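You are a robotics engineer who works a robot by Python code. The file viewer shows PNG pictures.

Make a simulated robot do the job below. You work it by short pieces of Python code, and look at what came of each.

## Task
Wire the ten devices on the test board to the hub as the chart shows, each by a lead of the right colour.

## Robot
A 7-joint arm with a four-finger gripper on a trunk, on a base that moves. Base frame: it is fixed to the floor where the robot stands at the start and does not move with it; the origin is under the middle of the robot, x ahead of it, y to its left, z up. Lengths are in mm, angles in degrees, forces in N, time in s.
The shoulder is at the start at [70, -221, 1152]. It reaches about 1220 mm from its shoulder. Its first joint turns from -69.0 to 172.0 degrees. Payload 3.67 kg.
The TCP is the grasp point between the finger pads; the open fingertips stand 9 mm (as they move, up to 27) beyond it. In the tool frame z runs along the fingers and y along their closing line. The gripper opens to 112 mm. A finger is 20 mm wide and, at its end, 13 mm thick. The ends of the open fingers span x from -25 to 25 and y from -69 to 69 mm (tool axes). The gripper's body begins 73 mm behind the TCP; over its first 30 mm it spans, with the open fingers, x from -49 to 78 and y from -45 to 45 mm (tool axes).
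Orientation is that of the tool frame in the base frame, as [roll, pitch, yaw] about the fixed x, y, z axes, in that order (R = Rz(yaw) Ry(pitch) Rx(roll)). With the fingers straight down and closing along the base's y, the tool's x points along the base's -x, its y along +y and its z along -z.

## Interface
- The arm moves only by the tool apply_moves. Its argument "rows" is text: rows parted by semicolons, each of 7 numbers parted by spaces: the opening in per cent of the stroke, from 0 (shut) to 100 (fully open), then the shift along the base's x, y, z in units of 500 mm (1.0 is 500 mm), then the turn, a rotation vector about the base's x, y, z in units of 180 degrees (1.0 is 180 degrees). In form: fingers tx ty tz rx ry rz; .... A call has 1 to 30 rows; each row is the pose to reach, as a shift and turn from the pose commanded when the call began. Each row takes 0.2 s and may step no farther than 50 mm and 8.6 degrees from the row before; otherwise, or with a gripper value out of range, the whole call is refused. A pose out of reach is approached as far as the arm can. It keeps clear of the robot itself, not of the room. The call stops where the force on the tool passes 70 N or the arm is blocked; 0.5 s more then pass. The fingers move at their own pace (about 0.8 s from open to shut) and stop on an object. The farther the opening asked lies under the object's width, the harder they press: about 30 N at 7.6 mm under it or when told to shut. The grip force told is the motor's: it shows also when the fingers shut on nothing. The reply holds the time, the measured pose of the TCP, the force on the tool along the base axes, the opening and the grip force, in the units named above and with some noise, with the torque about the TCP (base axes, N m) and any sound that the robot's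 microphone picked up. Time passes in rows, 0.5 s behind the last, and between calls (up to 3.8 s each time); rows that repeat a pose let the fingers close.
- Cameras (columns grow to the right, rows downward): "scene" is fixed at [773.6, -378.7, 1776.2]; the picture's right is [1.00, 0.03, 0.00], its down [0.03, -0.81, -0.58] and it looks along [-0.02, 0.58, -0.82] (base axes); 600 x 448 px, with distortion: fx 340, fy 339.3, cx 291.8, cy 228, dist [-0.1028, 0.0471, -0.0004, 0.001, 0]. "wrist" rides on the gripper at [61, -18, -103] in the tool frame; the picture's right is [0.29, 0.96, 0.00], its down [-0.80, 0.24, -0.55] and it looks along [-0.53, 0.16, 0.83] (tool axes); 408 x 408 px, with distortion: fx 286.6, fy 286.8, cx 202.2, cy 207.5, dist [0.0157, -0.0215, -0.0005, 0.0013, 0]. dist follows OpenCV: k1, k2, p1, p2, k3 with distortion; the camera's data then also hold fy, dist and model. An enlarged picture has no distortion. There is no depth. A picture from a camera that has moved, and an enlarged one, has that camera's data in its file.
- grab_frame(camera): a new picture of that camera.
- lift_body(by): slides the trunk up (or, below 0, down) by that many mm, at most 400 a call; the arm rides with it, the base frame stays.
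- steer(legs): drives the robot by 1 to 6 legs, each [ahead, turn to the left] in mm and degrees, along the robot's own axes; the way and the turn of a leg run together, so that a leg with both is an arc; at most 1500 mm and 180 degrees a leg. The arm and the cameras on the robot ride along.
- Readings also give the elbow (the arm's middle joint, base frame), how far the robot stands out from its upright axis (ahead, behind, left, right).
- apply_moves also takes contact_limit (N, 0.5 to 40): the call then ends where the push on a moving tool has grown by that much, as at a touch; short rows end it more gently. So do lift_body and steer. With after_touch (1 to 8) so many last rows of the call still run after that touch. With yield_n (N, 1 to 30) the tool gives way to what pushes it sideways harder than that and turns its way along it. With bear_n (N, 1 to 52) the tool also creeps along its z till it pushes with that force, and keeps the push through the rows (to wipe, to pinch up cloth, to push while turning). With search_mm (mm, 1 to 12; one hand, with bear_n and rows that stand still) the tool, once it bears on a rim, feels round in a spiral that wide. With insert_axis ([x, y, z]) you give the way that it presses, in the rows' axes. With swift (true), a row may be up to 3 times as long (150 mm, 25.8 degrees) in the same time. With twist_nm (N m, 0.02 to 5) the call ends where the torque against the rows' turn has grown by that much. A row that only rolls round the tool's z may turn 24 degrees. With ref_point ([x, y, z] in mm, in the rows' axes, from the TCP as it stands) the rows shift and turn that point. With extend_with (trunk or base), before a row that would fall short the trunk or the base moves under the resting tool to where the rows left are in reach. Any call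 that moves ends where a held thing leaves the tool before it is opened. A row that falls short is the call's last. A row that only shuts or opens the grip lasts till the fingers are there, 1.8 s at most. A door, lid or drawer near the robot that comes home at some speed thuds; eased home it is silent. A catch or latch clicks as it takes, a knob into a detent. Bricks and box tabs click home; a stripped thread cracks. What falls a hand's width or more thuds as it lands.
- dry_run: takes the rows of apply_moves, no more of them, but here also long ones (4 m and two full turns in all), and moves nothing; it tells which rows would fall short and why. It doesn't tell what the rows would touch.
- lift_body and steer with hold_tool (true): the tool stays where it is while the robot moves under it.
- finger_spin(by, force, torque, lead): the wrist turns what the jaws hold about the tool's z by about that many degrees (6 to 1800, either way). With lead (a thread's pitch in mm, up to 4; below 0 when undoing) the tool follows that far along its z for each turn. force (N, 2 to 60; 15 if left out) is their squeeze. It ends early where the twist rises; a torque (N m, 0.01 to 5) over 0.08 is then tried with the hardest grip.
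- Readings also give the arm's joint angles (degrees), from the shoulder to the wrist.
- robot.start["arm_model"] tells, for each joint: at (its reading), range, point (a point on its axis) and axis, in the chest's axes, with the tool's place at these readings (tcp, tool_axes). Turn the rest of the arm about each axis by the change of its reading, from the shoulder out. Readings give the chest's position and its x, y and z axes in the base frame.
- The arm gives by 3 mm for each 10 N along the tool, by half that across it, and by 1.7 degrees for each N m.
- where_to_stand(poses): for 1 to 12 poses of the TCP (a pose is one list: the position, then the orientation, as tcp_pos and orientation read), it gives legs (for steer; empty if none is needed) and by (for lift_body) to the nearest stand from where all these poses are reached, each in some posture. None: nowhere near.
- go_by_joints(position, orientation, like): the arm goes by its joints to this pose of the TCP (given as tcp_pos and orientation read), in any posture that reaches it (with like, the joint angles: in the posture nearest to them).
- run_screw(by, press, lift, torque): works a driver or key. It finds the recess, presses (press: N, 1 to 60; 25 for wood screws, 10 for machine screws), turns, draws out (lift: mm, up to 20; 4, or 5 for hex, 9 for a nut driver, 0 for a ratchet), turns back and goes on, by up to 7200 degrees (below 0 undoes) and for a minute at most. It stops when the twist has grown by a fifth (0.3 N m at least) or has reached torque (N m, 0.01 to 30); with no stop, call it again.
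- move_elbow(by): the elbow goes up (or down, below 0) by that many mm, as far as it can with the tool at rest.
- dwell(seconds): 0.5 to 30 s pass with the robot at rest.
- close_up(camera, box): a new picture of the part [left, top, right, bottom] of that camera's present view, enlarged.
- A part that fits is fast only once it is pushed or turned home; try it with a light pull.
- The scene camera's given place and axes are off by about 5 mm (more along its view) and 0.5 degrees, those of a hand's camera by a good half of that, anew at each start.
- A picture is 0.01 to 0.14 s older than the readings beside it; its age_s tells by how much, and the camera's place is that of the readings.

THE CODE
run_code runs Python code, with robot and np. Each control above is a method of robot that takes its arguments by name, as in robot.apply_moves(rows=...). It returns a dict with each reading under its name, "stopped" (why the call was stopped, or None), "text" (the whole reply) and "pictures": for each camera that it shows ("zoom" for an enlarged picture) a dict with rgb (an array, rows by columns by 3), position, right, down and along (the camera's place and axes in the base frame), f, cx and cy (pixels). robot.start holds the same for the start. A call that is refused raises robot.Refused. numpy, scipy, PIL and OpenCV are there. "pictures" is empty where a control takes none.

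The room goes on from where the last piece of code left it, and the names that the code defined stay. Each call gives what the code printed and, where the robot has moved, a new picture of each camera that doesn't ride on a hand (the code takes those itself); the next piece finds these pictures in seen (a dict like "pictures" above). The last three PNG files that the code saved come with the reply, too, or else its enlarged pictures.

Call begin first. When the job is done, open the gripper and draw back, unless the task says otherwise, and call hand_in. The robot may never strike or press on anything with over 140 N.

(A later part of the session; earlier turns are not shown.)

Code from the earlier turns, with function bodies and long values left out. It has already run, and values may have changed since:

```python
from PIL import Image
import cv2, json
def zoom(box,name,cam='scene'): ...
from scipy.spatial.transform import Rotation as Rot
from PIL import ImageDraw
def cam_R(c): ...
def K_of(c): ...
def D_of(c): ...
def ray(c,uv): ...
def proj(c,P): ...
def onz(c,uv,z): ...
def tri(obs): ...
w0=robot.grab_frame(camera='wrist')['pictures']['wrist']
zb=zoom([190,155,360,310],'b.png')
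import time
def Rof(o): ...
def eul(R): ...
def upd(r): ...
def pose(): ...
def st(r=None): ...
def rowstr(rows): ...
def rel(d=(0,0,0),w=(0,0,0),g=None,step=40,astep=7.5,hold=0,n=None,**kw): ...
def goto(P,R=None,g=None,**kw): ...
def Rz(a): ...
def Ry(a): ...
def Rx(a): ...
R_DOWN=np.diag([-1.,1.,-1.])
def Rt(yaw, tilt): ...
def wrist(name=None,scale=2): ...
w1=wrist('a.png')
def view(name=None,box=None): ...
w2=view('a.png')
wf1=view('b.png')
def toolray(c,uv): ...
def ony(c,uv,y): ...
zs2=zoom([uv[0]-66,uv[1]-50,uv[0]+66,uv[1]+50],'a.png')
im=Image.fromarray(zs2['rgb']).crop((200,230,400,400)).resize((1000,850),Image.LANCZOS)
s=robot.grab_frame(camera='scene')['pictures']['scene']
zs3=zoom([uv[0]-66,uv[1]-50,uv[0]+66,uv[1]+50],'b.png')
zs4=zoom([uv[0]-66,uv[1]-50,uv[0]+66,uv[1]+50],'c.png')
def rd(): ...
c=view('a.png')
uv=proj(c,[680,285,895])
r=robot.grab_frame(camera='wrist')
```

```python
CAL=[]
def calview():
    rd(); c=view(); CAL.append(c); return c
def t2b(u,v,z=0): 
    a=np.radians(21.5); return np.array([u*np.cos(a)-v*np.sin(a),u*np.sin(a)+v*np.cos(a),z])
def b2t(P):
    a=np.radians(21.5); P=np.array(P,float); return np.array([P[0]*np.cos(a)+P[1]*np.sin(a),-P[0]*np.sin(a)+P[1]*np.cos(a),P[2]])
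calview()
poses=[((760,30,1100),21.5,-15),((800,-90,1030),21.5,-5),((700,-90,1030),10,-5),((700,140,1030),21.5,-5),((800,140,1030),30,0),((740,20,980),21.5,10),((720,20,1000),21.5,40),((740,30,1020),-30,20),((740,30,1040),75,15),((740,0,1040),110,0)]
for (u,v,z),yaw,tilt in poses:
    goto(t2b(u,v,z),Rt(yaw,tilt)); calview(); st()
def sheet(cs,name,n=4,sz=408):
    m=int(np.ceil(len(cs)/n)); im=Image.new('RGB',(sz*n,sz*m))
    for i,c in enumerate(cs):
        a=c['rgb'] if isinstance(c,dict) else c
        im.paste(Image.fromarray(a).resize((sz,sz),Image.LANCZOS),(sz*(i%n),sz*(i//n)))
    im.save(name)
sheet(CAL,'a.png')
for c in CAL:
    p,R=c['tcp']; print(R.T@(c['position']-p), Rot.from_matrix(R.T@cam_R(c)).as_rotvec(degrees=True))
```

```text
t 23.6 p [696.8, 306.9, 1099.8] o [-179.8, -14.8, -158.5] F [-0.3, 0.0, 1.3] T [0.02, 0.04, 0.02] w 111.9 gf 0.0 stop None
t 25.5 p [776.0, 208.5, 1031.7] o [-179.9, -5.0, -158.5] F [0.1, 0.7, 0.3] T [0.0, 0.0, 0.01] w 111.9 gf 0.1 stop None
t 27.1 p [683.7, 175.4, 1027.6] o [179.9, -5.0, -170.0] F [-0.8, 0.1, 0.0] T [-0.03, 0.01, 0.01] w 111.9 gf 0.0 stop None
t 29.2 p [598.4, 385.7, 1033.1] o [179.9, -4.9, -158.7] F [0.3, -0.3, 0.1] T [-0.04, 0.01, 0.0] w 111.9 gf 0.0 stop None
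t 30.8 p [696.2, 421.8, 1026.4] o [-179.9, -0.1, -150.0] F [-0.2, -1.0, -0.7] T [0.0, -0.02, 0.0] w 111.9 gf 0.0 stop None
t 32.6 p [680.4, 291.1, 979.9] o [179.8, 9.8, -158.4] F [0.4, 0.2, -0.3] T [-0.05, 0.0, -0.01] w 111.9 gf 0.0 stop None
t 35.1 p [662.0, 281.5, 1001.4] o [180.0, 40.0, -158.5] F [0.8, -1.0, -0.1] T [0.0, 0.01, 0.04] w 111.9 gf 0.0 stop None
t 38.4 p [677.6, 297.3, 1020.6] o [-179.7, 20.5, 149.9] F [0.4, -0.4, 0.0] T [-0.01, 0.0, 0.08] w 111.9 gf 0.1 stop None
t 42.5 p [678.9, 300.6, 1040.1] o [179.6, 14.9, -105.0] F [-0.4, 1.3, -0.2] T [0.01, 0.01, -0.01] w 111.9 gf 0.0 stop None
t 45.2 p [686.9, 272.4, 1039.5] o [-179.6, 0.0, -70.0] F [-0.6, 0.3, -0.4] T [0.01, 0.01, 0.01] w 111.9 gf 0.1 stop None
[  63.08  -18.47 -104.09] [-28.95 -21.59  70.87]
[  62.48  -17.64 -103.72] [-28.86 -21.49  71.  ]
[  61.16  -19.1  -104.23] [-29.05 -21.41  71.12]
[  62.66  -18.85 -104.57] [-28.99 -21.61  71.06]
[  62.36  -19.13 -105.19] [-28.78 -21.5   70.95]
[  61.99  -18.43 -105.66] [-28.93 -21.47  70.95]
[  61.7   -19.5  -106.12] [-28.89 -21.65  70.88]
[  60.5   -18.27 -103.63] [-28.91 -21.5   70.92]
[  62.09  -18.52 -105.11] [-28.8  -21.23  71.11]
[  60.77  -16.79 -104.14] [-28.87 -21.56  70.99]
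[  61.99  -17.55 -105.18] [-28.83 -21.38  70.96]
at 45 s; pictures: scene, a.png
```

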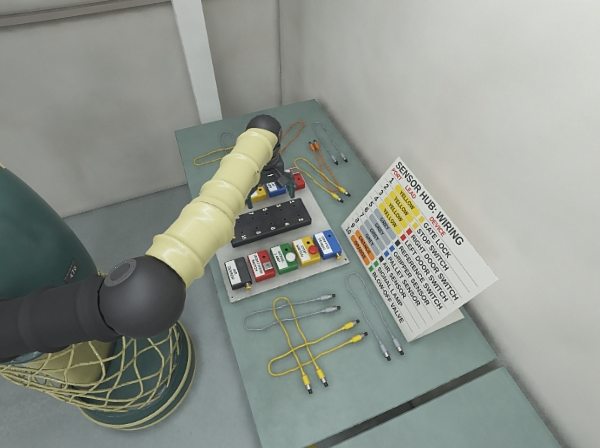

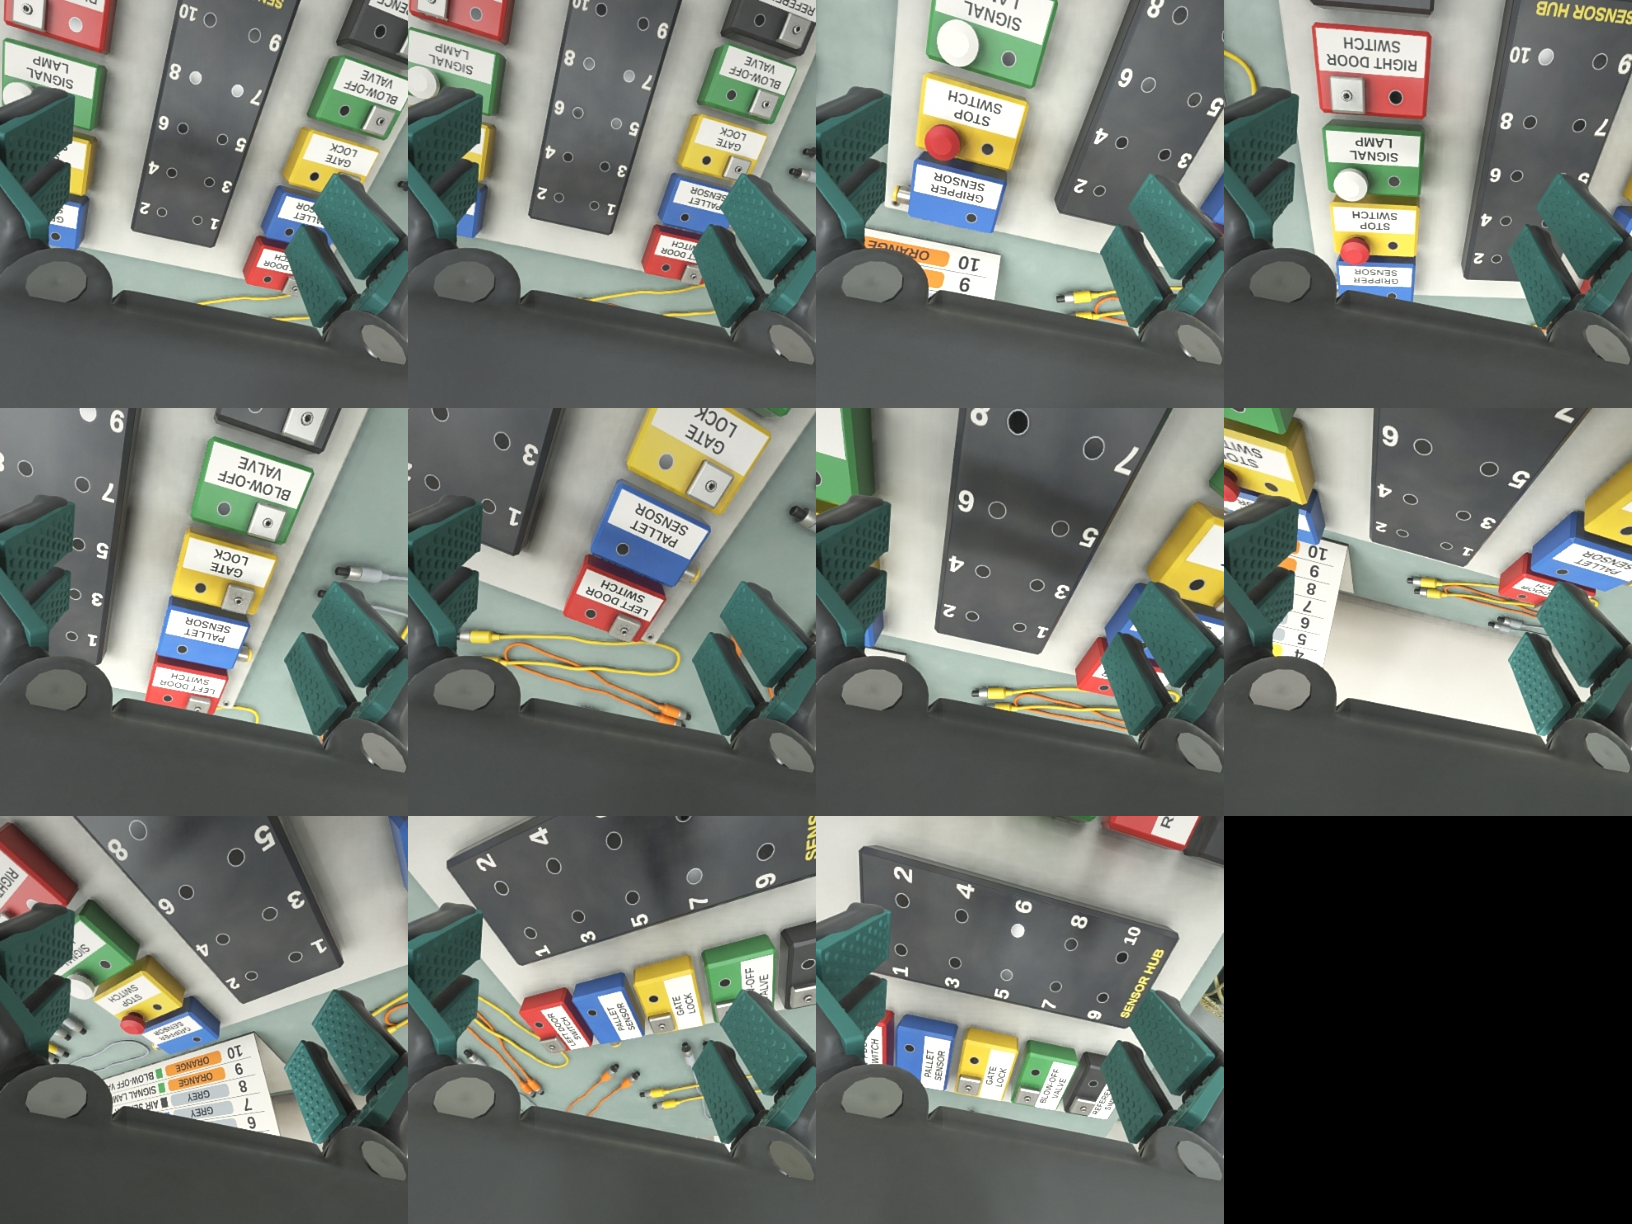

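```python
from scipy.ndimage import map_coordinates
from scipy.optimize import least_squares, minimize
# initial guesses from the scene zoom (relative layout), shifted to the wrist's estimate
sp={'1':(355,147),'2':(369,174),'3':(317,158),'4':(329,185),'5':(278,170),'6':(289,197),'7':(238,182),'8':(249,209),'9':(198,194),'10':(207,222),
 'ref':(143,132),'blow':(201,116),'gate':(258,100),'pallet':(314,85),'left':(369,70),'air':(203,313),'right':(269,292),'lamp':(333,271),'stop':(395,251),'grip':(455,232)}
c=CAL[0]
a=onz(c,(182.5,128),893); b=onz(zb,sp['6'],893); print(a,b)
SOCK={k:onz(zb,v,893)+(a-b) for k,v in sp.items()}
def ortho(c,P,half=12,res=0.1,ax=None):
    g=np.arange(-half,half+res/2,res); X,Y=np.meshgrid(g,g)
    pts=np.stack([P[0]+X,P[1]+Y,np.full_like(X,P[2])],-1).reshape(-1,3)
    uv=proj(c,pts).reshape(X.shape+(2,)).astype(np.float32)
    return cv2.remap(c['rgb'],uv[...,0],uv[...,1],cv2.INTER_CUBIC),uv
ang=np.linspace(0,2*np.pi,48,endpoint=False)
def ringfind(c,P,half=14,res=0.2,srch=6):
    o,uv=ortho(c,P,half,res)
    H,W=c['rgb'].shape[:2]
    if uv[...,0].min()<0 or uv[...,1].min()<0 or uv[...,0].max()>W-1 or uv[...,1].max()>H-1: return None
    g=o.astype(float).min(2)
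    n=int(7.5/res); y,x=np.mgrid[-n:n+1,-n:n+1]*res; r=np.hypot(x,y)
    t=np.exp(-((r-5.3)/0.55)**2); m=(r<7.2)&(r>3); t=(t-t[m].mean())*m
    sc=cv2.matchTemplate(g.astype(np.float32),t.astype(np.float32),cv2.TM_CCOEFF_NORMED,mask=m.astype(np.float32))
    sc=np.nan_to_num(sc); k=sc.shape[0]//2; yy,xx=np.mgrid[:sc.shape[0],:sc.shape[1]]
    sc2=np.where(np.hypot(yy-k,xx-k)*res<srch,sc,-1)
    j,i=np.unravel_index(sc2.argmax(),sc.shape)
    def sub(a,b,c_): return 0.5*(a-c_)/(a-2*b+c_)
    dx=sub(sc[j,i-1],sc[j,i],sc[j,i+1]);dy=sub(sc[j-1,i],sc[j,i],sc[j+1,i])
    Q=np.array([P[0]+(i+dx-k)*res,P[1]+(j+dy-k)*res,P[2]])
    return Q,sc[j,i]
OLD=[w1,w2]
for c in OLD: c.setdefault('tcp',None)
ALL=CAL+OLD+[w0]
def detect(cams,thr=0.6):
    obs=[]
    for i,c in enumerate(cams):
        for k,P in SOCK.items():
            if (P-c['position'])@c['along']<50: continue
            f=ringfind(c,P)
            if f and f[1]>thr: obs.append((i,k,proj(c,f[0]),f[1],f[0]-P))
    return obs
obs=detect(ALL)
for i in range(len(ALL)):
    print(i,[(k,round(float(s),2),np.round(d[:2],1).tolist()) for j,k,uv,s,d in obs if j==i])
```

```text
[685.56 271.53 893.  ] [683.05 264.16 893.  ]
0 [('1', 0.76, [0.9, 0.6]), ('2', 0.81, [-0.3, 1.0]), ('3', 0.78, [-0.3, 0.2]), ('4', 0.8, [0.3, -0.1]), ('5', 0.83, [-0.8, 0.9]), ('6', 0.74, [-0.0, -0.1]), ('9', 0.9, [-2.3, 1.5]), ('ref', 0.78, [-1.5, 2.0]), ('left', 0.6, [0.3, 2.4]), ('grip', 0.64, [2.0, -2.1])]
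1 [('1', 0.78, [-0.9, 1.6]), ('2', 0.79, [-1.9, 1.9]), ('3', 0.7, [-1.9, 1.1]), ('4', 0.68, [-1.4, 0.7]), ('5', 0.81, [-2.5, 2.0]), ('6', 0.84, [-1.6, 0.9]), ('8', 0.86, [-3.0, 0.6]), ('9', 0.77, [-4.1, 2.5]), ('blow', 0.61, [-2.2, 3.5])]
2 [('2', 0.8, [1.1, 4.4]), ('3', 0.78, [1.0, 3.9]), ('4', 0.76, [1.4, 3.3]), ('5', 0.89, [-0.0, 4.6]), ('6', 0.92, [0.8, 3.4]), ('lamp', 0.83, [1.0, 0.3]), ('grip', 0.73, [3.9, 0.8])]
3 [('2', 0.76, [1.1, 3.3]), ('4', 0.78, [1.6, 2.3]), ('6', 0.8, [1.0, 2.3]), ('7', 0.81, [-0.4, 4.0]), ('8', 0.81, [-0.3, 2.0]), ('9', 0.89, [-1.7, 4.0]), ('right', 0.74, [0.2, 0.0]), ('lamp', 0.74, [1.2, -0.5])]
4 [('1', 0.79, [2.9, -0.7]), ('3', 0.61, [1.5, -1.0]), ('5', 0.65, [0.4, -0.5]), ('7', 0.8, [-0.1, -0.4]), ('8', 0.75, [0.1, -2.6]), ('blow', 0.78, [0.0, 1.5]), ('pallet', 0.66, [1.9, 2.3]), ('left', 0.63, [1.9, 2.5])]
5 [('1', 0.72, [1.9, 0.5]), ('gate', 0.79, [0.6, 2.5]), ('pallet', 0.8, [1.3, 3.3]), ('left', 0.77, [1.6, 3.5])]
6 [('2', 0.68, [5.0, 3.7]), ('3', 0.81, [4.0, 3.5]), ('4', 0.78, [4.9, 2.3]), ('5', 0.82, [2.5, 3.9]), ('6', 0.88, [3.6, 2.1])]
7 []
8 [('1', 0.8, [3.2, -0.7]), ('2', 0.77, [2.0, -1.1]), ('3', 0.86, [1.5, -1.3]), ('4', 0.76, [2.0, -2.3]), ('5', 0.84, [0.2, -0.8]), ('6', 0.79, [1.1, -2.5])]
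9 []
10 [('4', 0.84, [-1.0, 5.8]), ('8', 0.81, [-2.9, 5.1]), ('10', 0.62, [-2.7, 5.8])]
11 [('1', 0.67, [-0.4, 0.9]), ('3', 0.67, [-1.3, 0.2]), ('4', 0.65, [-0.8, 0.1]), ('5', 0.75, [-1.9, 0.8]), ('6', 0.75, [-1.0, -0.2]), ('7', 0.73, [-2.0, 1.1]), ('8', 0.65, [-2.0, -0.6]), ('ref', 0.77, [-3.0, 1.2])]
12 [('air', 0.87, [-1.5, 0.9]), ('right', 0.79, [-0.6, 0.9])]
13 [('4', 0.63, [5.1, -0.3]), ('5', 0.63, [3.7, 0.9]), ('6', 0.61, [4.6, -0.1]), ('7', 0.63, [3.4, 1.5]), ('8', 0.61, [3.4, -0.3]), ('9', 0.66, [2.1, 1.7]), ('ref', 0.64, [2.6, 2.8])]
at 45 s; pictures: none, as the robot has not moved
```

```python
CP=np.array([61,-18,-103.]); 
Rtc=Rot.from_matrix([c['tcp'][1].T@cam_R(c) for c in CAL]).mean().as_matrix()
ptc=np.mean([c['tcp'][1].T@(c['position']-c['tcp'][0]) for c in CAL],0); print(ptc)
def corr(c,x,mode='cam'):
    if mode=='cam' or c.get('tcp') is None: p=np.array(c['position'],float);R=cam_R(c)
    else:
        tp,tR=c['tcp']; p=tp+tR@ptc; R=tR@Rtc
    U,_,V=np.linalg.svd(R); R=U@V
    p2=p+R@x[:3]; R2=R@Rot.from_rotvec(x[3:6],degrees=True).as_matrix()
    d=dict(c); d.update(position=p2,right=R2[:,0],down=R2[:,1],along=R2[:,2]); return d
keys=list(SOCK)
def BA(cams,obs,mode='cam',sp=0.6,sr=0.1):
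    n=len(cams)
    def unpack(x):
        P={k:np.array([x[8+2*i],x[9+2*i],x[6] if i<10 else x[7]]) for i,k in enumerate(keys)}
        e=x[48:].reshape(n,6)
        return P,e
    def f(x):
        P,e=unpack(x); cs=[corr(c,x[:6]+e[i],mode) for i,c in enumerate(cams)]
        res=[(proj(cs[i],P[k])-uv)/0.2 for i,k,uv,_,_ in obs]
        return np.concatenate(res+[(e[:,:3]/sp).ravel(),(e[:,3:]/sr).ravel(),x[:3]/4,x[3:6]/0.5,(x[8:48]-x0[8:48])/30])
    x0=np.concatenate([np.zeros(6),[893,893],np.concatenate([SOCK[k][:2] for k in keys]),np.zeros(6*n)])
    s=least_squares(f,x0,loss='soft_l1',x_scale=1.0,max_nfev=25)
    P,e=unpack(s.x); print(mode,'cost',s.cost,'x',s.x[:8],'pix rms',np.sqrt(np.mean(s.fun[:2*len(obs)]**2))*0.2,'e rms',np.sqrt((e**2).mean(0)))
    return s.x[:6],P,e
t0=time.time()
xc,P1,e1=BA(ALL,obs); print(time.time()-t0)
for k in keys: print(k,P1[k],b2t(P1[k]))
```

```text
[  61.89  -18.39 -104.7 ]
cam cost 36.687320579796605 x [ -0.61  -1.79   1.08  -0.15   0.19  -0.17 895.34 894.76] pix rms 0.05960592969655807 e rms [0.51 0.62 0.42 0.22 0.1  0.07]
16.756282091140747
1 [758.05 347.3  895.34] [832.59  45.31 895.34]
2 [774.18 308.46 895.34] [833.36   3.26 895.34]
3 [713.6  328.79 895.34] [784.45  44.38 895.34]
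4 [729.87 289.96 895.34] [785.36   2.29 895.34]
5 [669.27 310.25 895.34] [736.41  43.38 895.34]
6 [685.53 271.44 895.34] [737.31   1.3  895.34]
7 [625.03 291.66 895.34] [688.43  42.29 895.34]
8 [641.23 252.91 895.34] [689.3    0.3  895.34]
9 [580.78 273.21 895.34] [640.5   41.35 895.34]
10 [597.29 234.38 895.34] [641.63  -0.83 895.34]
ref [504.64 361.84 894.76] [602.14 151.71 894.76]
blow [571.12 389.52 894.76] [674.14 153.1  894.76]
gate [637.67 417.45 894.76] [746.3  154.7  894.76]
pallet [704.32 445.3  894.76] [818.51 156.18 894.76]
left [770.96 473.24 894.76] [890.76 157.75 894.76]
air [606.39 118.04 894.76] [ 607.46 -112.41  894.76]
right [673.06 145.85 894.76] [ 679.68 -110.97  894.76]
lamp [739.65 173.6  894.76] [ 751.81 -109.56  894.76]
stop [806.27 202.72 894.76] [ 824.47 -106.89  894.76]
grip [872.91 229.21 894.76] [ 896.18 -106.66  894.76]
at 45 s; pictures: none, as the robot has not moved
```

```python
SOCK={k:P1[k].copy() for k in keys}
ALLc=[corr(c,xc) for c in ALL]
obs2=detect(ALLc,0.55); print(len(obs2))
obs2=[o for o in obs2 if np.linalg.norm(o[4])<3.5]; print(len(obs2))
xc,P2,e2=BA(ALL,obs2)
xt,P3,e3=BA(ALL[:11],[o for o in obs2 if o[0]<11],'tcp')
print(e2); print(e3)
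for k in keys: print(k,P2[k],P3[k]-P2[k],sum(o[1]==k for o in obs2))
```

```text
101
88
cam cost 21.79616024254433 x [ -0.72  -1.64  -0.08  -0.24   0.24  -0.12 896.15 895.95] pix rms 0.04821220360325521 e rms [0.52 0.75 0.38 0.06 0.04 0.05]
tcp cost 11.46402196156448 x [ -0.3   -1.7   -1.32  -0.21   0.13  -0.11 897.17 897.24] pix rms 0.04600751585229898 e rms [0.57 0.24 0.43 0.03 0.04 0.03]
[[-0.04  0.7  -0.51 -0.01  0.01  0.01]
 [-1.29  0.54 -0.39 -0.08 -0.1  -0.06]
 [-0.14 -1.07 -0.45  0.1  -0.01 -0.04]
 [-0.28  0.03  0.05  0.02 -0.03 -0.01]
 [ 0.06  0.27  0.65 -0.04  0.02  0.02]
 [ 0.07 -0.15 -0.43  0.03  0.01 -0.01]
 [ 0.35 -1.83 -0.1   0.07  0.02  0.02]
 [-0.   -0.    0.    0.    0.    0.  ]
 [ 1.34 -0.09  0.78 -0.01  0.07 -0.02]
 [ 0.   -0.    0.    0.   -0.   -0.  ]
 [ 0.    0.   -0.   -0.    0.    0.  ]
 [-0.28  0.84  0.33 -0.1  -0.07  0.14]
 [ 0.15  0.52  0.21 -0.06  0.    0.03]
 [ 0.11 -1.25 -0.04  0.09  0.07 -0.04]]
[[ 0.52  0.18 -0.35 -0.03  0.05 -0.06]
 [-0.26  0.13  0.56 -0.02 -0.04 -0.01]
 [-0.04 -0.36  0.15  0.07 -0.    0.07]
 [-0.28  0.07 -0.2  -0.   -0.04  0.03]
 [-0.29  0.21  0.42 -0.02 -0.02  0.01]
 [ 0.34  0.39 -0.59 -0.03  0.03 -0.02]
 [-0.61 -0.43 -0.83  0.02 -0.04 -0.04]
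 [ 0.    0.    0.    0.    0.    0.  ]
 [ 1.61 -0.24  0.59  0.02  0.09  0.01]
 [ 0.    0.    0.    0.    0.    0.  ]
 [ 0.    0.    0.    0.    0.    0.  ]]
1 [757.93 347.61 896.15] [-0.59 -0.07  1.02] 8
2 [774.08 308.73 896.15] [-0.6  -0.02  1.02] 7
3 [713.38 329.07 896.15] [-0.54  0.02  1.02] 8
4 [729.66 290.18 896.15] [-0.58  0.06  1.02] 8
5 [668.97 310.52 896.15] [-0.51  0.12  1.02] 8
6 [685.23 271.65 896.15] [-0.55  0.14  1.02] 8
7 [624.6  291.96 896.15] [-0.55  0.17  1.02] 5
8 [640.8  253.14 896.15] [-0.57  0.16  1.02] 5
9 [580.28 273.47 896.15] [-0.58  0.21  1.02] 4
10 [596.4  234.54 896.15] [ 0.89 -0.16  1.02] 1
ref [504.11 362.22 895.95] [-0.32  0.18  1.29] 3
blow [570.66 390.02 895.95] [-0.35  0.1   1.29] 3
gate [637.3  417.88 895.95] [-0.27 -0.07  1.29] 1
pallet [703.99 445.81 895.95] [-0.48 -0.23  1.29] 4
left [770.82 473.75 895.95] [-0.6  -0.41  1.29] 4
air [606.07 118.17 895.95] [ 0.32 -0.12  1.29] 2
right [672.69 145.89 895.95] [-0.59  0.1   1.29] 3
lamp [739.25 173.59 895.95] [-0.63  0.09  1.29] 3
stop [805.92 201.4  895.95] [-0.61  0.07  1.29] 1
grip [872.62 229.16 895.95] [-0.67 -0.01  1.29] 2
at 45 s; pictures: none, as the robot has not moved
```

```python
SOCK={k:P2[k].copy() for k in keys}
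ALLc=[corr(c,xc) for c in ALL]
for i in range(len(ALL)):
    c=ALLc[i]; out=[]
    for k,P in SOCK.items():
        if (P-c['position'])@c['along']<50: continue
        f=ringfind(c,P,half=20,srch=12)
        if f and f[1]>0.55: out.append((k,round(float(f[1]),2),np.round((f[0]-P)[:2],1).tolist()))
    print(i,out)
def mark(c,pts,scale=2,col=(255,0,0),r=3):
    im=Image.fromarray(c['rgb']); im=im.resize((im.width*scale,im.height*scale),Image.LANCZOS); d=ImageDraw.Draw(im)
    for P in pts:
        if (np.array(P)-c['position'])@c['along']<10: continue
        u,v=(proj(c,P)+.5)*scale-.5; d.line([u-r,v,u+r,v],fill=col); d.line([u,v-r,u,v+r],fill=col)
    return np.array(im)
sheet([mark(ALLc[i],SOCK.values()) for i in (7,9,10,8)],'a.png',2,816)
```

```text
0 [('1', 0.77, [-0.7, -0.7]), ('2', 0.82, [-0.7, -0.5]), ('3', 0.8, [-0.7, -0.6]), ('4', 0.82, [-0.7, -0.4]), ('5', 0.85, [-0.5, -0.5]), ('6', 0.77, [-0.5, -0.4]), ('blow', 0.61, [-0.2, -0.6]), ('pallet', 0.6, [-0.7, -0.8]), ('left', 0.62, [-0.7, -0.9]), ('grip', 0.68, [-1.0, -0.2])]
1 [('1', 0.79, [-2.1, 0.8]), ('2', 0.81, [-2.0, 0.9]), ('3', 0.73, [-2.0, 0.8]), ('4', 0.7, [-2.0, 0.9]), ('5', 0.81, [-1.8, 1.0]), ('6', 0.86, [-1.8, 1.0]), ('7', 0.57, [-1.9, 1.0]), ('8', 0.84, [-1.9, 1.1]), ('blow', 0.65, [-1.8, 1.0]), ('pallet', 0.57, [-1.9, 0.7]), ('left', 0.56, [-2.0, 0.6])]
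2 [('2', 0.83, [1.2, 1.4]), ('3', 0.81, [1.2, 1.4]), ('4', 0.79, [1.1, 1.3]), ('6', 0.93, [1.1, 1.3]), ('lamp', 0.87, [1.1, 1.2]), ('stop', 0.6, [1.2, 1.2]), ('grip', 0.77, [1.3, 1.2])]
3 [('2', 0.78, [-0.0, 0.5]), ('4', 0.81, [-0.0, 0.6]), ('6', 0.84, [-0.2, 0.4]), ('7', 0.83, [-0.1, 0.5]), ('8', 0.84, [-0.1, 0.4]), ('right', 0.79, [-0.2, 0.4]), ('lamp', 0.78, [-0.1, 0.4])]
4 [('1', 0.81, [-0.1, -0.7]), ('3', 0.62, [-0.2, -0.5]), ('5', 0.67, [-0.3, -0.5]), ('7', 0.85, [-0.3, -0.7]), ('blow', 0.82, [-0.5, -0.5]), ('pallet', 0.7, [-0.2, -0.4]), ('left', 0.66, [-0.3, -0.4])]
5 [('1', 0.75, [0.2, 0.4]), ('gate', 0.82, [0.4, 0.3]), ('pallet', 0.84, [0.4, 0.2]), ('left', 0.8, [0.3, 0.2])]
6 [('1', 0.82, [2.7, 1.6]), ('2', 0.82, [2.8, 1.2]), ('3', 0.87, [2.3, 1.4]), ('4', 0.86, [2.5, 1.1]), ('5', 0.9, [1.9, 1.2]), ('6', 0.94, [2.1, 0.9]), ('left', 0.61, [2.9, 3.2])]
7 [('1', 0.68, [6.5, 3.3]), ('2', 0.78, [6.8, 2.9]), ('3', 0.82, [6.0, 3.1]), ('4', 0.83, [6.2, 2.5]), ('5', 0.93, [5.4, 2.7]), ('pallet', 0.64, [5.8, 5.0])]
8 [('1', 0.84, [-0.3, -1.3]), ('2', 0.81, [-0.3, -1.5]), ('3', 0.9, [-0.5, -1.3]), ('4', 0.82, [-0.5, -1.5]), ('6', 0.85, [-0.7, -1.5]), ('lamp', 0.63, [-0.6, -1.9])]
9 [('1', 0.85, [0.8, 6.0]), ('2', 0.92, [0.8, 6.0]), ('3', 0.85, [0.8, 5.9]), ('4', 0.9, [0.8, 5.9]), ('5', 0.86, [0.8, 6.0]), ('7', 0.75, [0.7, 6.0]), ('blow', 0.6, [0.5, 6.2]), ('pallet', 0.57, [1.0, 6.2]), ('left', 0.59, [0.6, 6.5])]
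10 [('1', 0.84, [-0.7, 4.3]), ('2', 0.91, [-0.6, 4.4]), ('3', 0.79, [-0.6, 4.3]), ('4', 0.87, [-0.5, 4.4]), ('5', 0.85, [-0.5, 4.3]), ('7', 0.8, [-0.5, 4.2]), ('8', 0.85, [-0.5, 4.2]), ('9', 0.83, [-0.6, 4.1]), ('10', 0.74, [-0.4, 4.2]), ('ref', 0.69, [-0.9, 4.2]), ('pallet', 0.62, [-0.9, 4.4])]
11 [('1', 0.68, [-1.7, 0.8]), ('3', 0.69, [-1.7, 0.5]), ('4', 0.67, [-1.6, 0.7]), ('5', 0.76, [-1.7, 0.3]), ('6', 0.76, [-1.6, 0.4]), ('7', 0.75, [-1.6, 0.3]), ('8', 0.67, [-1.6, 0.3]), ('ref', 0.78, [-2.0, -0.1])]
12 [('right', 0.83, [-0.8, -0.5])]
13 [('1', 0.56, [3.0, 0.2]), ('2', 0.56, [2.9, 0.2]), ('3', 0.58, [2.6, 0.2]), ('4', 0.64, [2.9, 0.1]), ('5', 0.64, [2.5, 0.1]), ('6', 0.62, [2.6, 0.1]), ('7', 0.65, [2.3, 0.2]), ('8', 0.63, [2.4, 0.2]), ('9', 0.69, [2.1, 0.2]), ('10', 0.62, [2.1, 0.1]), ('ref', 0.66, [2.0, 0.7]), ('air', 0.58, [2.1, -0.2]), ('right', 0.55, [2.5, -0.2])]
at 45 s; pictures: a.png
```

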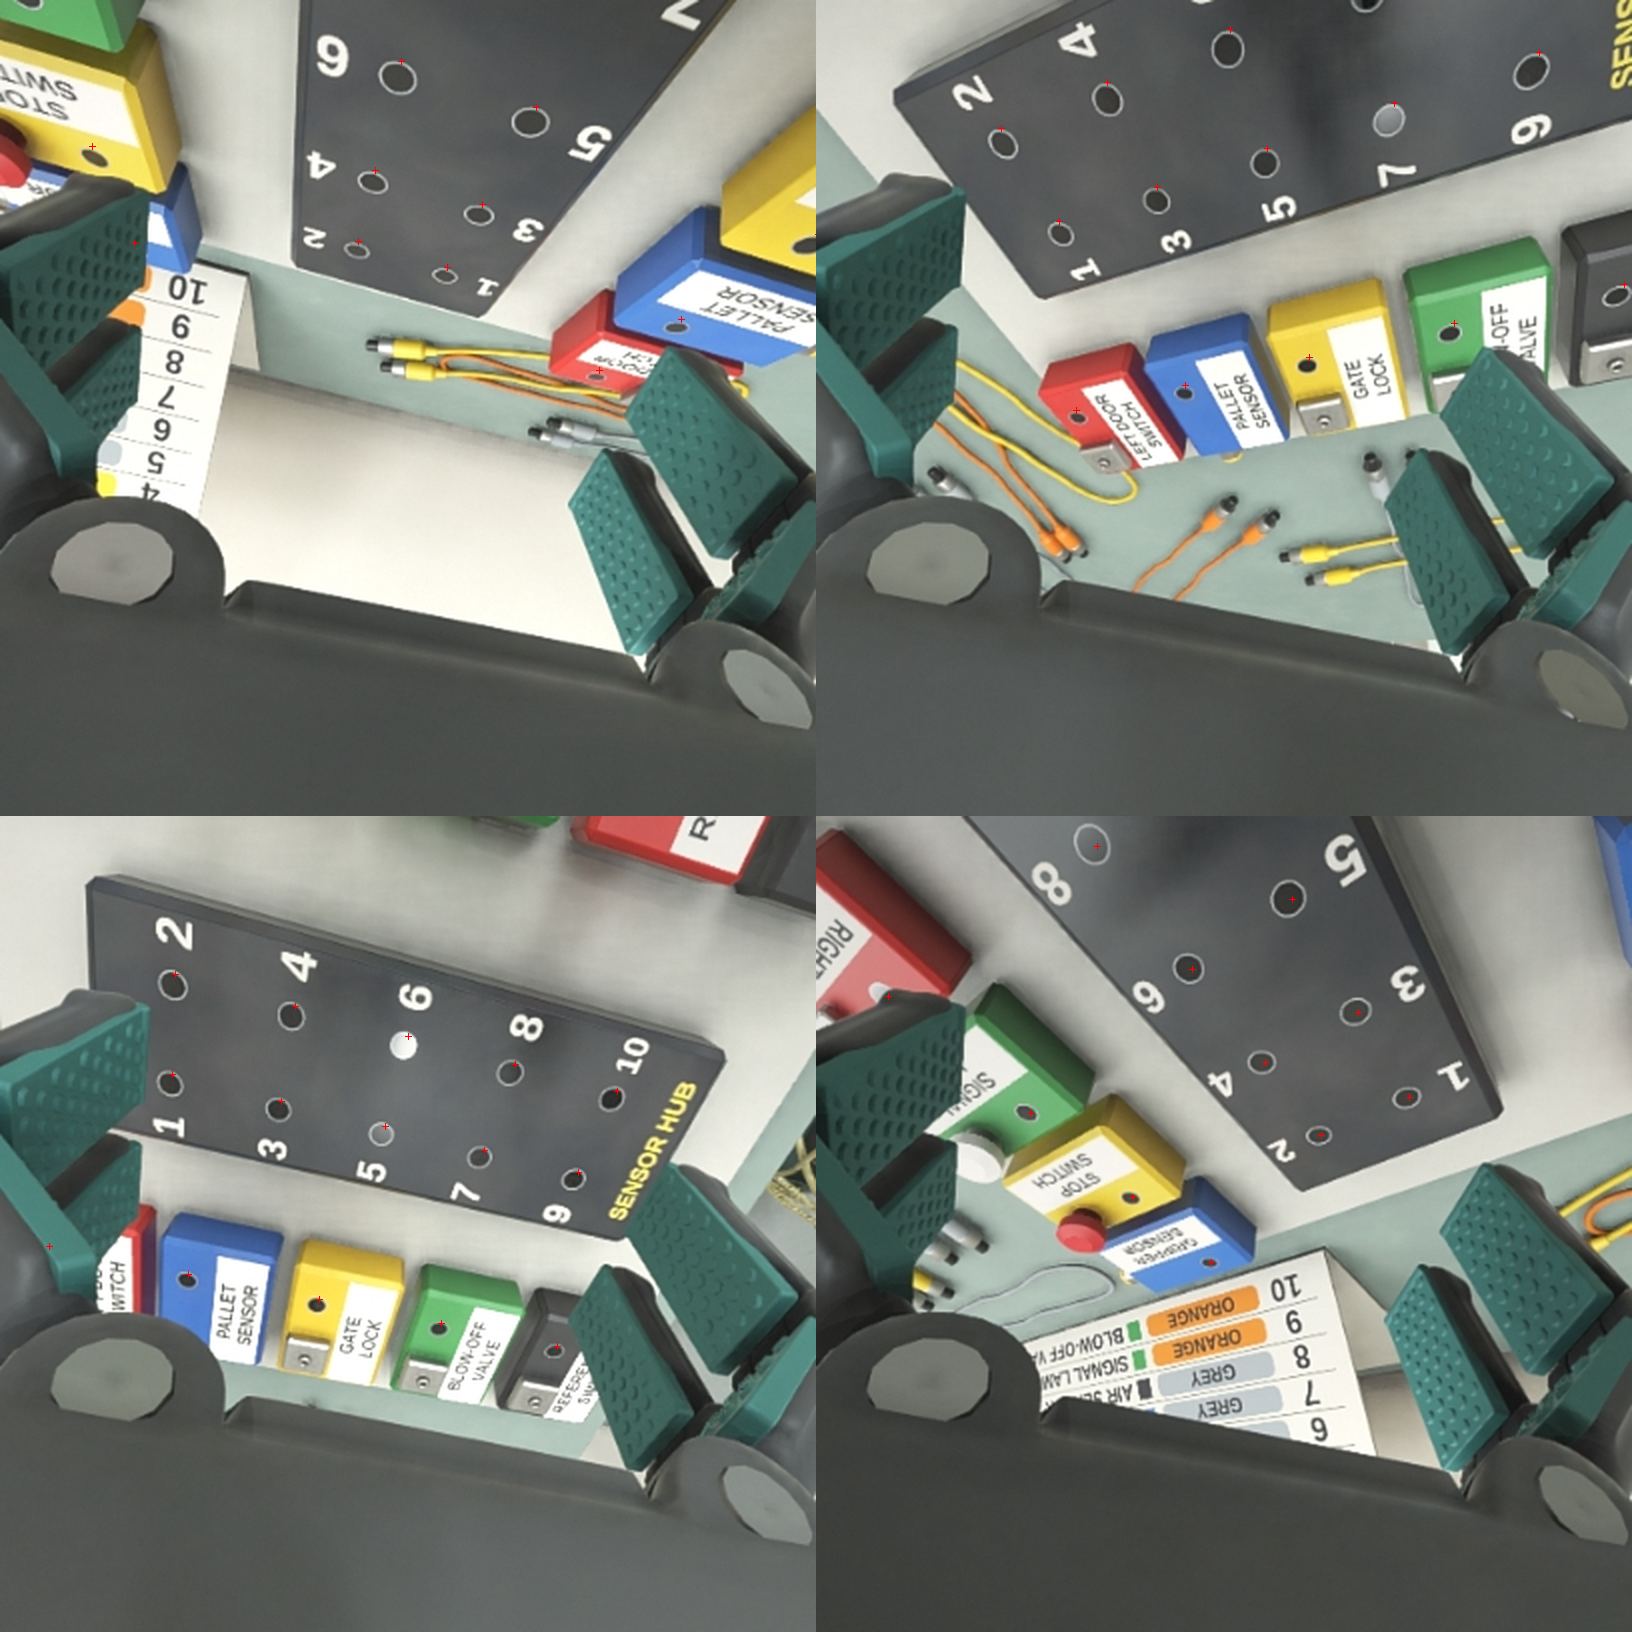

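```python
obs3=[]
for i,c in enumerate(ALLc):
    for k,P in SOCK.items():
        if (P-c['position'])@c['along']<50: continue
        f=ringfind(c,P,half=17,srch=9)
        if f and f[1]>0.6: obs3.append((i,k,proj(c,f[0]),f[1],f[0]-P))
print(len(obs3))
def fproj(c,P):
    Q=(np.atleast_2d(P)-c['position'])@cam_R(c); x=Q[:,0]/Q[:,2]; y=Q[:,1]/Q[:,2]
    k1,k2,p1,p2,k3=D_of(c); r2=x*x+y*y; s=1+k1*r2+k2*r2*r2
    xd=x*s+2*p1*x*y+p2*(r2+2*x*x); yd=y*s+p1*(r2+2*y*y)+2*p2*x*y
    return np.stack([c['f']*xd+c['cx'],c.get('fy',c['f'])*yd+c['cy']],-1)
def BA2(cams,obs,mode='cam',sp=0.7,sr=0.1):
    n=len(cams); by=[[o for o in obs if o[0]==i] for i in range(n)]
    idx=[[keys.index(o[1]) for o in b] for b in by]; uvs=[np.array([o[2] for o in b]) for b in by]
    def unpack(x):
        P=np.c_[x[8:48].reshape(20,2),np.r_[[x[6]]*10,[x[7]]*10]]
        return P,x[48:].reshape(n,6)
    def f(x):
        P,e=unpack(x)
        res=[((fproj(corr(c,x[:6]+e[i],mode),P[idx[i]])-uvs[i])/0.1).ravel() for i,c in enumerate(cams) if len(idx[i])]
        return np.concatenate(res+[(e[:,:3]/sp).ravel(),(e[:,3:]/sr).ravel(),x[:3]/4,x[3:6]/0.5,(x[8:48]-x0[8:48])/30])
    x0=np.concatenate([np.zeros(6),[895,895],np.concatenate([SOCK[k][:2] for k in keys]),np.zeros(6*n)])
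    s=least_squares(f,x0,method='lm')
    P,e=unpack(s.x); print(mode,'cost',s.cost,'x',s.x[:8],'pix rms',np.sqrt(np.mean(s.fun[:2*len(obs)]**2))*0.1,'e rms',np.sqrt((e**2).mean(0)))
    print('sd',np.sqrt(np.diag(np.linalg.inv(s.jac.T@s.jac)))[:10])
    return s.x[:6],{k:P[i] for i,k in enumerate(keys)},e
xc,P2,e2=BA2(ALL,obs3)
xt,P3,e3=BA2(ALL[:11],[o for o in obs3 if o[0]<11],'tcp')
print(e2); print(e3)
for k in keys: print(k,P2[k],P3[k]-P2[k],sum(o[1]==k for o in obs3))
```

```text
98
cam cost 28.80276664541239 x [  2.06   0.77  -4.78  -0.17   0.3   -0.26 901.89 901.72] pix rms 0.03760355242328225 e rms [0.37 0.47 0.47 0.05 0.04 0.06]
sd [0.42 0.57 0.69 0.05 0.07 0.08 0.83 0.83 0.44 0.46]
tcp cost 20.246071659835128 x [  2.23  -0.01  -3.38  -0.18   0.22  -0.19 899.97 900.03] pix rms 0.03674825467346692 e rms [0.48 0.35 0.42 0.02 0.04 0.05]
sd [0.45 0.65 0.83 0.05 0.09 0.09 0.93 0.94 0.47 0.5 ]
[[ 0.28  0.67 -0.37 -0.01  0.03 -0.  ]
 [-0.85  0.2  -0.17 -0.03 -0.08 -0.06]
 [ 0.37 -0.72 -0.13  0.05  0.02 -0.05]
 [-0.15  0.14  0.09  0.   -0.   -0.03]
 [ 0.01  0.31  0.64 -0.04  0.03  0.02]
 [ 0.31  0.36 -0.34 -0.02  0.03 -0.02]
 [ 0.42 -0.34  0.69  0.04 -0.02  0.01]
 [ 0.45  0.59 -0.42 -0.01 -0.02  0.04]
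 [-0.12  0.29  0.58 -0.12  0.04 -0.05]
 [-0.27 -0.45 -1.1   0.01  0.01  0.  ]
 [-0.42  0.25  0.1  -0.02 -0.04  0.07]
 [-0.25 -0.4   0.31  0.06 -0.07  0.15]
 [ 0.39  0.05 -0.18 -0.    0.04  0.01]
 [-0.1  -0.93  0.15  0.08  0.03 -0.11]]
[[ 0.5   0.02 -0.32 -0.03  0.02 -0.1 ]
 [-0.43 -0.18  0.68  0.01 -0.04 -0.02]
 [-0.09 -0.33  0.52  0.04  0.    0.07]
 [-0.44 -0.14 -0.18 -0.01 -0.04  0.02]
 [-0.57  0.16  0.33  0.01 -0.02 -0.  ]
 [ 0.3   0.77 -0.71 -0.03  0.03 -0.04]
 [-0.8   0.06 -0.46 -0.02 -0.07 -0.07]
 [ 0.47  0.31  0.46  0.   -0.02  0.01]
 [ 0.58 -0.66 -0.17  0.02  0.07  0.01]
 [ 0.47 -0.08 -0.03 -0.02  0.01  0.04]
 [ 0.09  0.07 -0.24  0.03  0.05  0.06]]
1 [755.5  349.87 901.89] [ 0.36  0.01 -1.91] 10
2 [771.76 311.16 901.89] [ 0.3  -0.03 -1.91] 9
3 [711.18 331.29 901.89] [ 0.32  0.09 -1.91] 10
4 [727.52 292.55 901.89] [ 0.26  0.04 -1.91] 11
5 [666.94 312.68 901.89] [ 0.26  0.19 -1.91] 10
6 [683.26 273.95 901.89] [ 0.21  0.13 -1.91] 8
7 [622.7  294.05 901.89] [ 0.17  0.26 -1.91] 6
8 [638.96 255.33 901.89] [ 0.14  0.18 -1.91] 5
9 [578.43 275.41 901.89] [ 0.09  0.3  -1.91] 3
10 [594.76 236.67 901.89] [ 0.08  0.25 -1.91] 2
ref [502.17 363.83 901.72] [ 0.28  0.44 -1.7 ] 4
blow [568.55 391.74 901.72] [ 0.36  0.35 -1.7 ] 4
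gate [634.85 419.67 901.72] [ 0.52  0.22 -1.7 ] 1
pallet [701.41 447.72 901.72] [ 0.47  0.06 -1.7 ] 4
left [767.98 475.81 901.72] [ 0.49 -0.12 -1.7 ] 4
air [606.07 118.17 901.72] [ 0.   0.  -1.7] 0
right [671.1  148.34 901.72] [ 0.07  0.02 -1.7 ] 2
lamp [737.46 176.23 901.72] [ 0.08 -0.02 -1.7 ] 3
stop [805.92 201.4  901.72] [ 0.   0.  -1.7] 0
grip [870.32 232.07 901.72] [ 0.24 -0.21 -1.7 ] 2
at 45 s; pictures: none, as the robot has not moved
```

```python
BU=np.radians(22.72)
# regular grid fit
names_far=['ref','blow','gate','pallet','left']; names_near=['air','right','lamp','stop','grip']
Pm={k:(P2[k]+P3[k])/2 for k in keys}
def grid(x):
    a=x[2]; U=np.array([np.cos(a),np.sin(a)]); V=np.array([-U[1],U[0]]); o=x[:2]; G={}
    for i in range(10): G[str(i+1)]=o+U*x[3]*(2-i//2)+V*x[4]*(1 if i%2==0 else -1)
    for i,k in enumerate(names_far): G[k]=o+U*(x[5]*(i-2)+x[6])+V*x[7]
    for i,k in enumerate(names_near): G[k]=o+U*(x[5]*(i-2)+x[8])+V*x[9]
    return G
good=[k for k in keys if k not in('air','stop')]
s=least_squares(lambda x:np.concatenate([grid(x)[k]-Pm[k][:2] for k in good]),[675,293,0.39,48,21,72,12,132,12,-132])
print(s.x,np.degrees(s.x[2]),np.abs(s.fun).max())
ZS=901.; SOCK={k:np.r_[v,ZS] for k,v in grid(s.x).items()}
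BO=s.x[:2].copy(); BA_=np.degrees(s.x[2])
def B(u,v,z=0): return np.r_[BO,0]+Rz(BA_)@np.array([u,v,z],float)
def iB(P): return Rz(-BA_)@(np.array(P,float)-np.r_[BO,0])
goto([500,150,1150],Rt(0,0)); st()
sb=zoom([190,155,360,310],'a.png')
ob=[]
for k,P in SOCK.items():
    Q=onz(sb,sp[k],ZS); f=ringfind(sb,Q,half=14,srch=4)
    if f: ob.append((k,proj(sb,f[0]),f[1])); print(k,f[1].round(2),f[0]-P)
ob=[o for o in ob if o[2]>0.55]
def f(x):
    c=corr(sb,x); return np.concatenate([((fproj(c,np.array([SOCK[o[0]] for o in ob]))-np.array([o[1] for o in ob]))/0.15).ravel(),x[:3]/[5,5,10],x[3:]/0.5])
s=least_squares(f,np.zeros(6)); xs=s.x; print(xs,np.sqrt(np.mean(s.fun[:-6]**2))*.15)
```

```text
[ 675.21  293.37    0.4    48.03   21.02   72.08   12.07  132.11   12.12 -132.15] 22.771421060723533 0.0966526035009565
t 48.7 p [500.5, 150.8, 1151.0] o [179.8, 0.2, 180.0] F [0.2, 0.1, 0.3] T [-0.01, 0.02, 0.03] w 111.9 gf 0.0 stop None
1 0.8 [  0.49 -16.93   0.  ]
2 0.84 [  0.27 -16.31  -0.  ]
3 0.8 [  0.78 -16.62   0.  ]
4 0.79 [  0.59 -15.78   0.  ]
5 0.83 [  1.1  -16.13   0.  ]
6 0.83 [  0.94 -15.52   0.  ]
7 0.83 [  1.43 -15.91   0.  ]
8 0.82 [  1.23 -15.26   0.  ]
9 0.87 [  1.78 -15.66   0.  ]
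10 0.85 [  1.49 -15.04   0.  ]
ref 0.78 [  2.71 -17.11   0.  ]
blow 0.55 [  2.14 -17.68   0.  ]
gate 0.33 [  1.53 -18.25   0.  ]
pallet 0.67 [  0.86 -18.71   0.  ]
left 0.66 [  0.22 -19.28   0.  ]
air 0.9 [  1.07 -13.4   -0.  ]
right 0.81 [  0.74 -13.77   0.  ]
lamp 0.7 [  0.28 -14.12   0.  ]
stop 0.46 [ -0.19 -14.49   0.  ]
grip 0.8 [ -0.72 -15.    -0.  ]
[ 0.67 -0.97  0.27  0.61 -0.02 -0.02] 0.05058994701445338
at 49 s; pictures: scene, a.png
```

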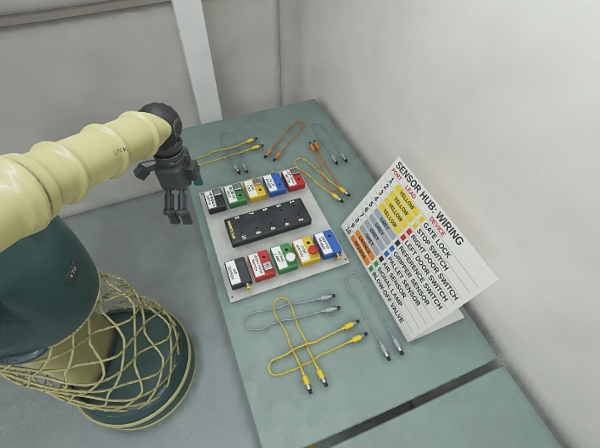

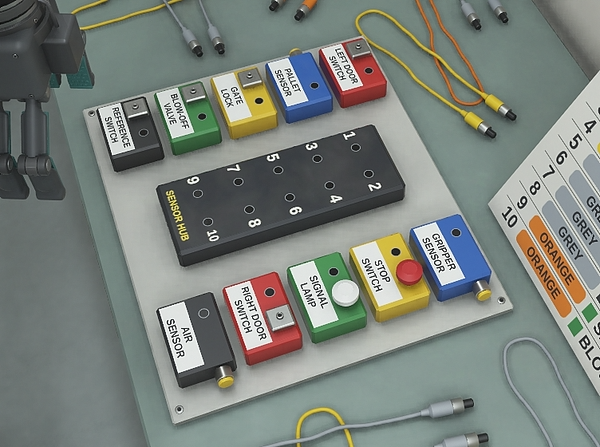

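```python
def szoom(box):
    return corr(robot.close_up(camera='scene',box=[float(b) for b in box])['pictures']['zoom'],xs)
SC=corr(robot.grab_frame(camera='scene')['pictures']['scene'],xs)
def topmap(u0=-260,u1=480,v0=-640,v1=640,z=875,res=1.0,name='a.png',tile=(150,112),gridstep=50):
    us=np.arange(u0,u1,res); vs=np.arange(v1,v0,-res); U,V=np.meshgrid(us,vs)
    pts=(Rz(BA_)@np.stack([U.ravel(),V.ravel(),np.full(U.size,z)])).T+np.r_[BO,0]
    uv=fproj(SC,pts); lo=np.maximum(uv.min(0),0); hi=np.minimum(uv.max(0),[599,447])
    out=np.zeros(U.shape+(3,),np.uint8); best=np.full(U.shape,-1e9)
    nx=int(np.ceil((hi[0]-lo[0])/(tile[0]*0.9))); ny=int(np.ceil((hi[1]-lo[1])/(tile[1]*0.9)))
    for i in range(nx):
        for j in range(ny):
            cx=lo[0]+(i+.5)*(hi[0]-lo[0])/nx; cy=lo[1]+(j+.5)*(hi[1]-lo[1])/ny
            if not np.any((np.abs(uv[:,0]-cx)<tile[0]*.45)&(np.abs(uv[:,1]-cy)<tile[1]*.45)): continue
            cx=np.clip(cx,tile[0]/2,600-tile[0]/2); cy=np.clip(cy,tile[1]/2,448-tile[1]/2)
            c=szoom([cx-tile[0]/2,cy-tile[1]/2,cx+tile[0]/2,cy+tile[1]/2])
            q=fproj(c,pts).reshape(U.shape+(2,)).astype(np.float32); H,W=c['rgb'].shape[:2]
            sc=np.minimum(np.minimum(q[...,0],W-1-q[...,0]),np.minimum(q[...,1],H-1-q[...,1]))
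            m=(sc>best)&(sc>0); im=cv2.remap(c['rgb'],q[...,0],q[...,1],cv2.INTER_CUBIC); out[m]=im[m]; best[m]=sc[m]
    im=Image.fromarray(out); d=ImageDraw.Draw(im,'RGBA')
    for u in range(int(np.ceil(u0/gridstep))*gridstep,int(u1),gridstep):
        x=(u-u0)/res; d.line([x,0,x,im.height],fill=(0,0,255,45)); d.text((x+2,2),str(u),fill=(255,0,0,255))
    for v in range(int(np.ceil(v0/gridstep))*gridstep,int(v1),gridstep):
        y=(v1-v)/res; d.line([0,y,im.width,y],fill=(0,0,255,45)); d.text((2,y+2),str(v),fill=(255,0,0,255))
    im.save(name); return out
goto([400,-100,1200],Rt(0,0)); st()
t0=time.time(); M0=topmap(-260,520,-700,700); print(time.time()-t0)
print(iB([0,0,0]),iB([70,-221,0]))
```

```text
t 50.5 p [398.6, -101.3, 1201.1] o [179.6, -0.2, -179.8] F [0.7, 0.0, -0.2] T [-0.02, 0.0, -0.03] w 111.9 gf 0.1 stop None
13.38526177406311
[-736.13   -9.16    0.  ] [-757.13 -240.02    0.  ]
at 50 s; pictures: scene, a.png
```

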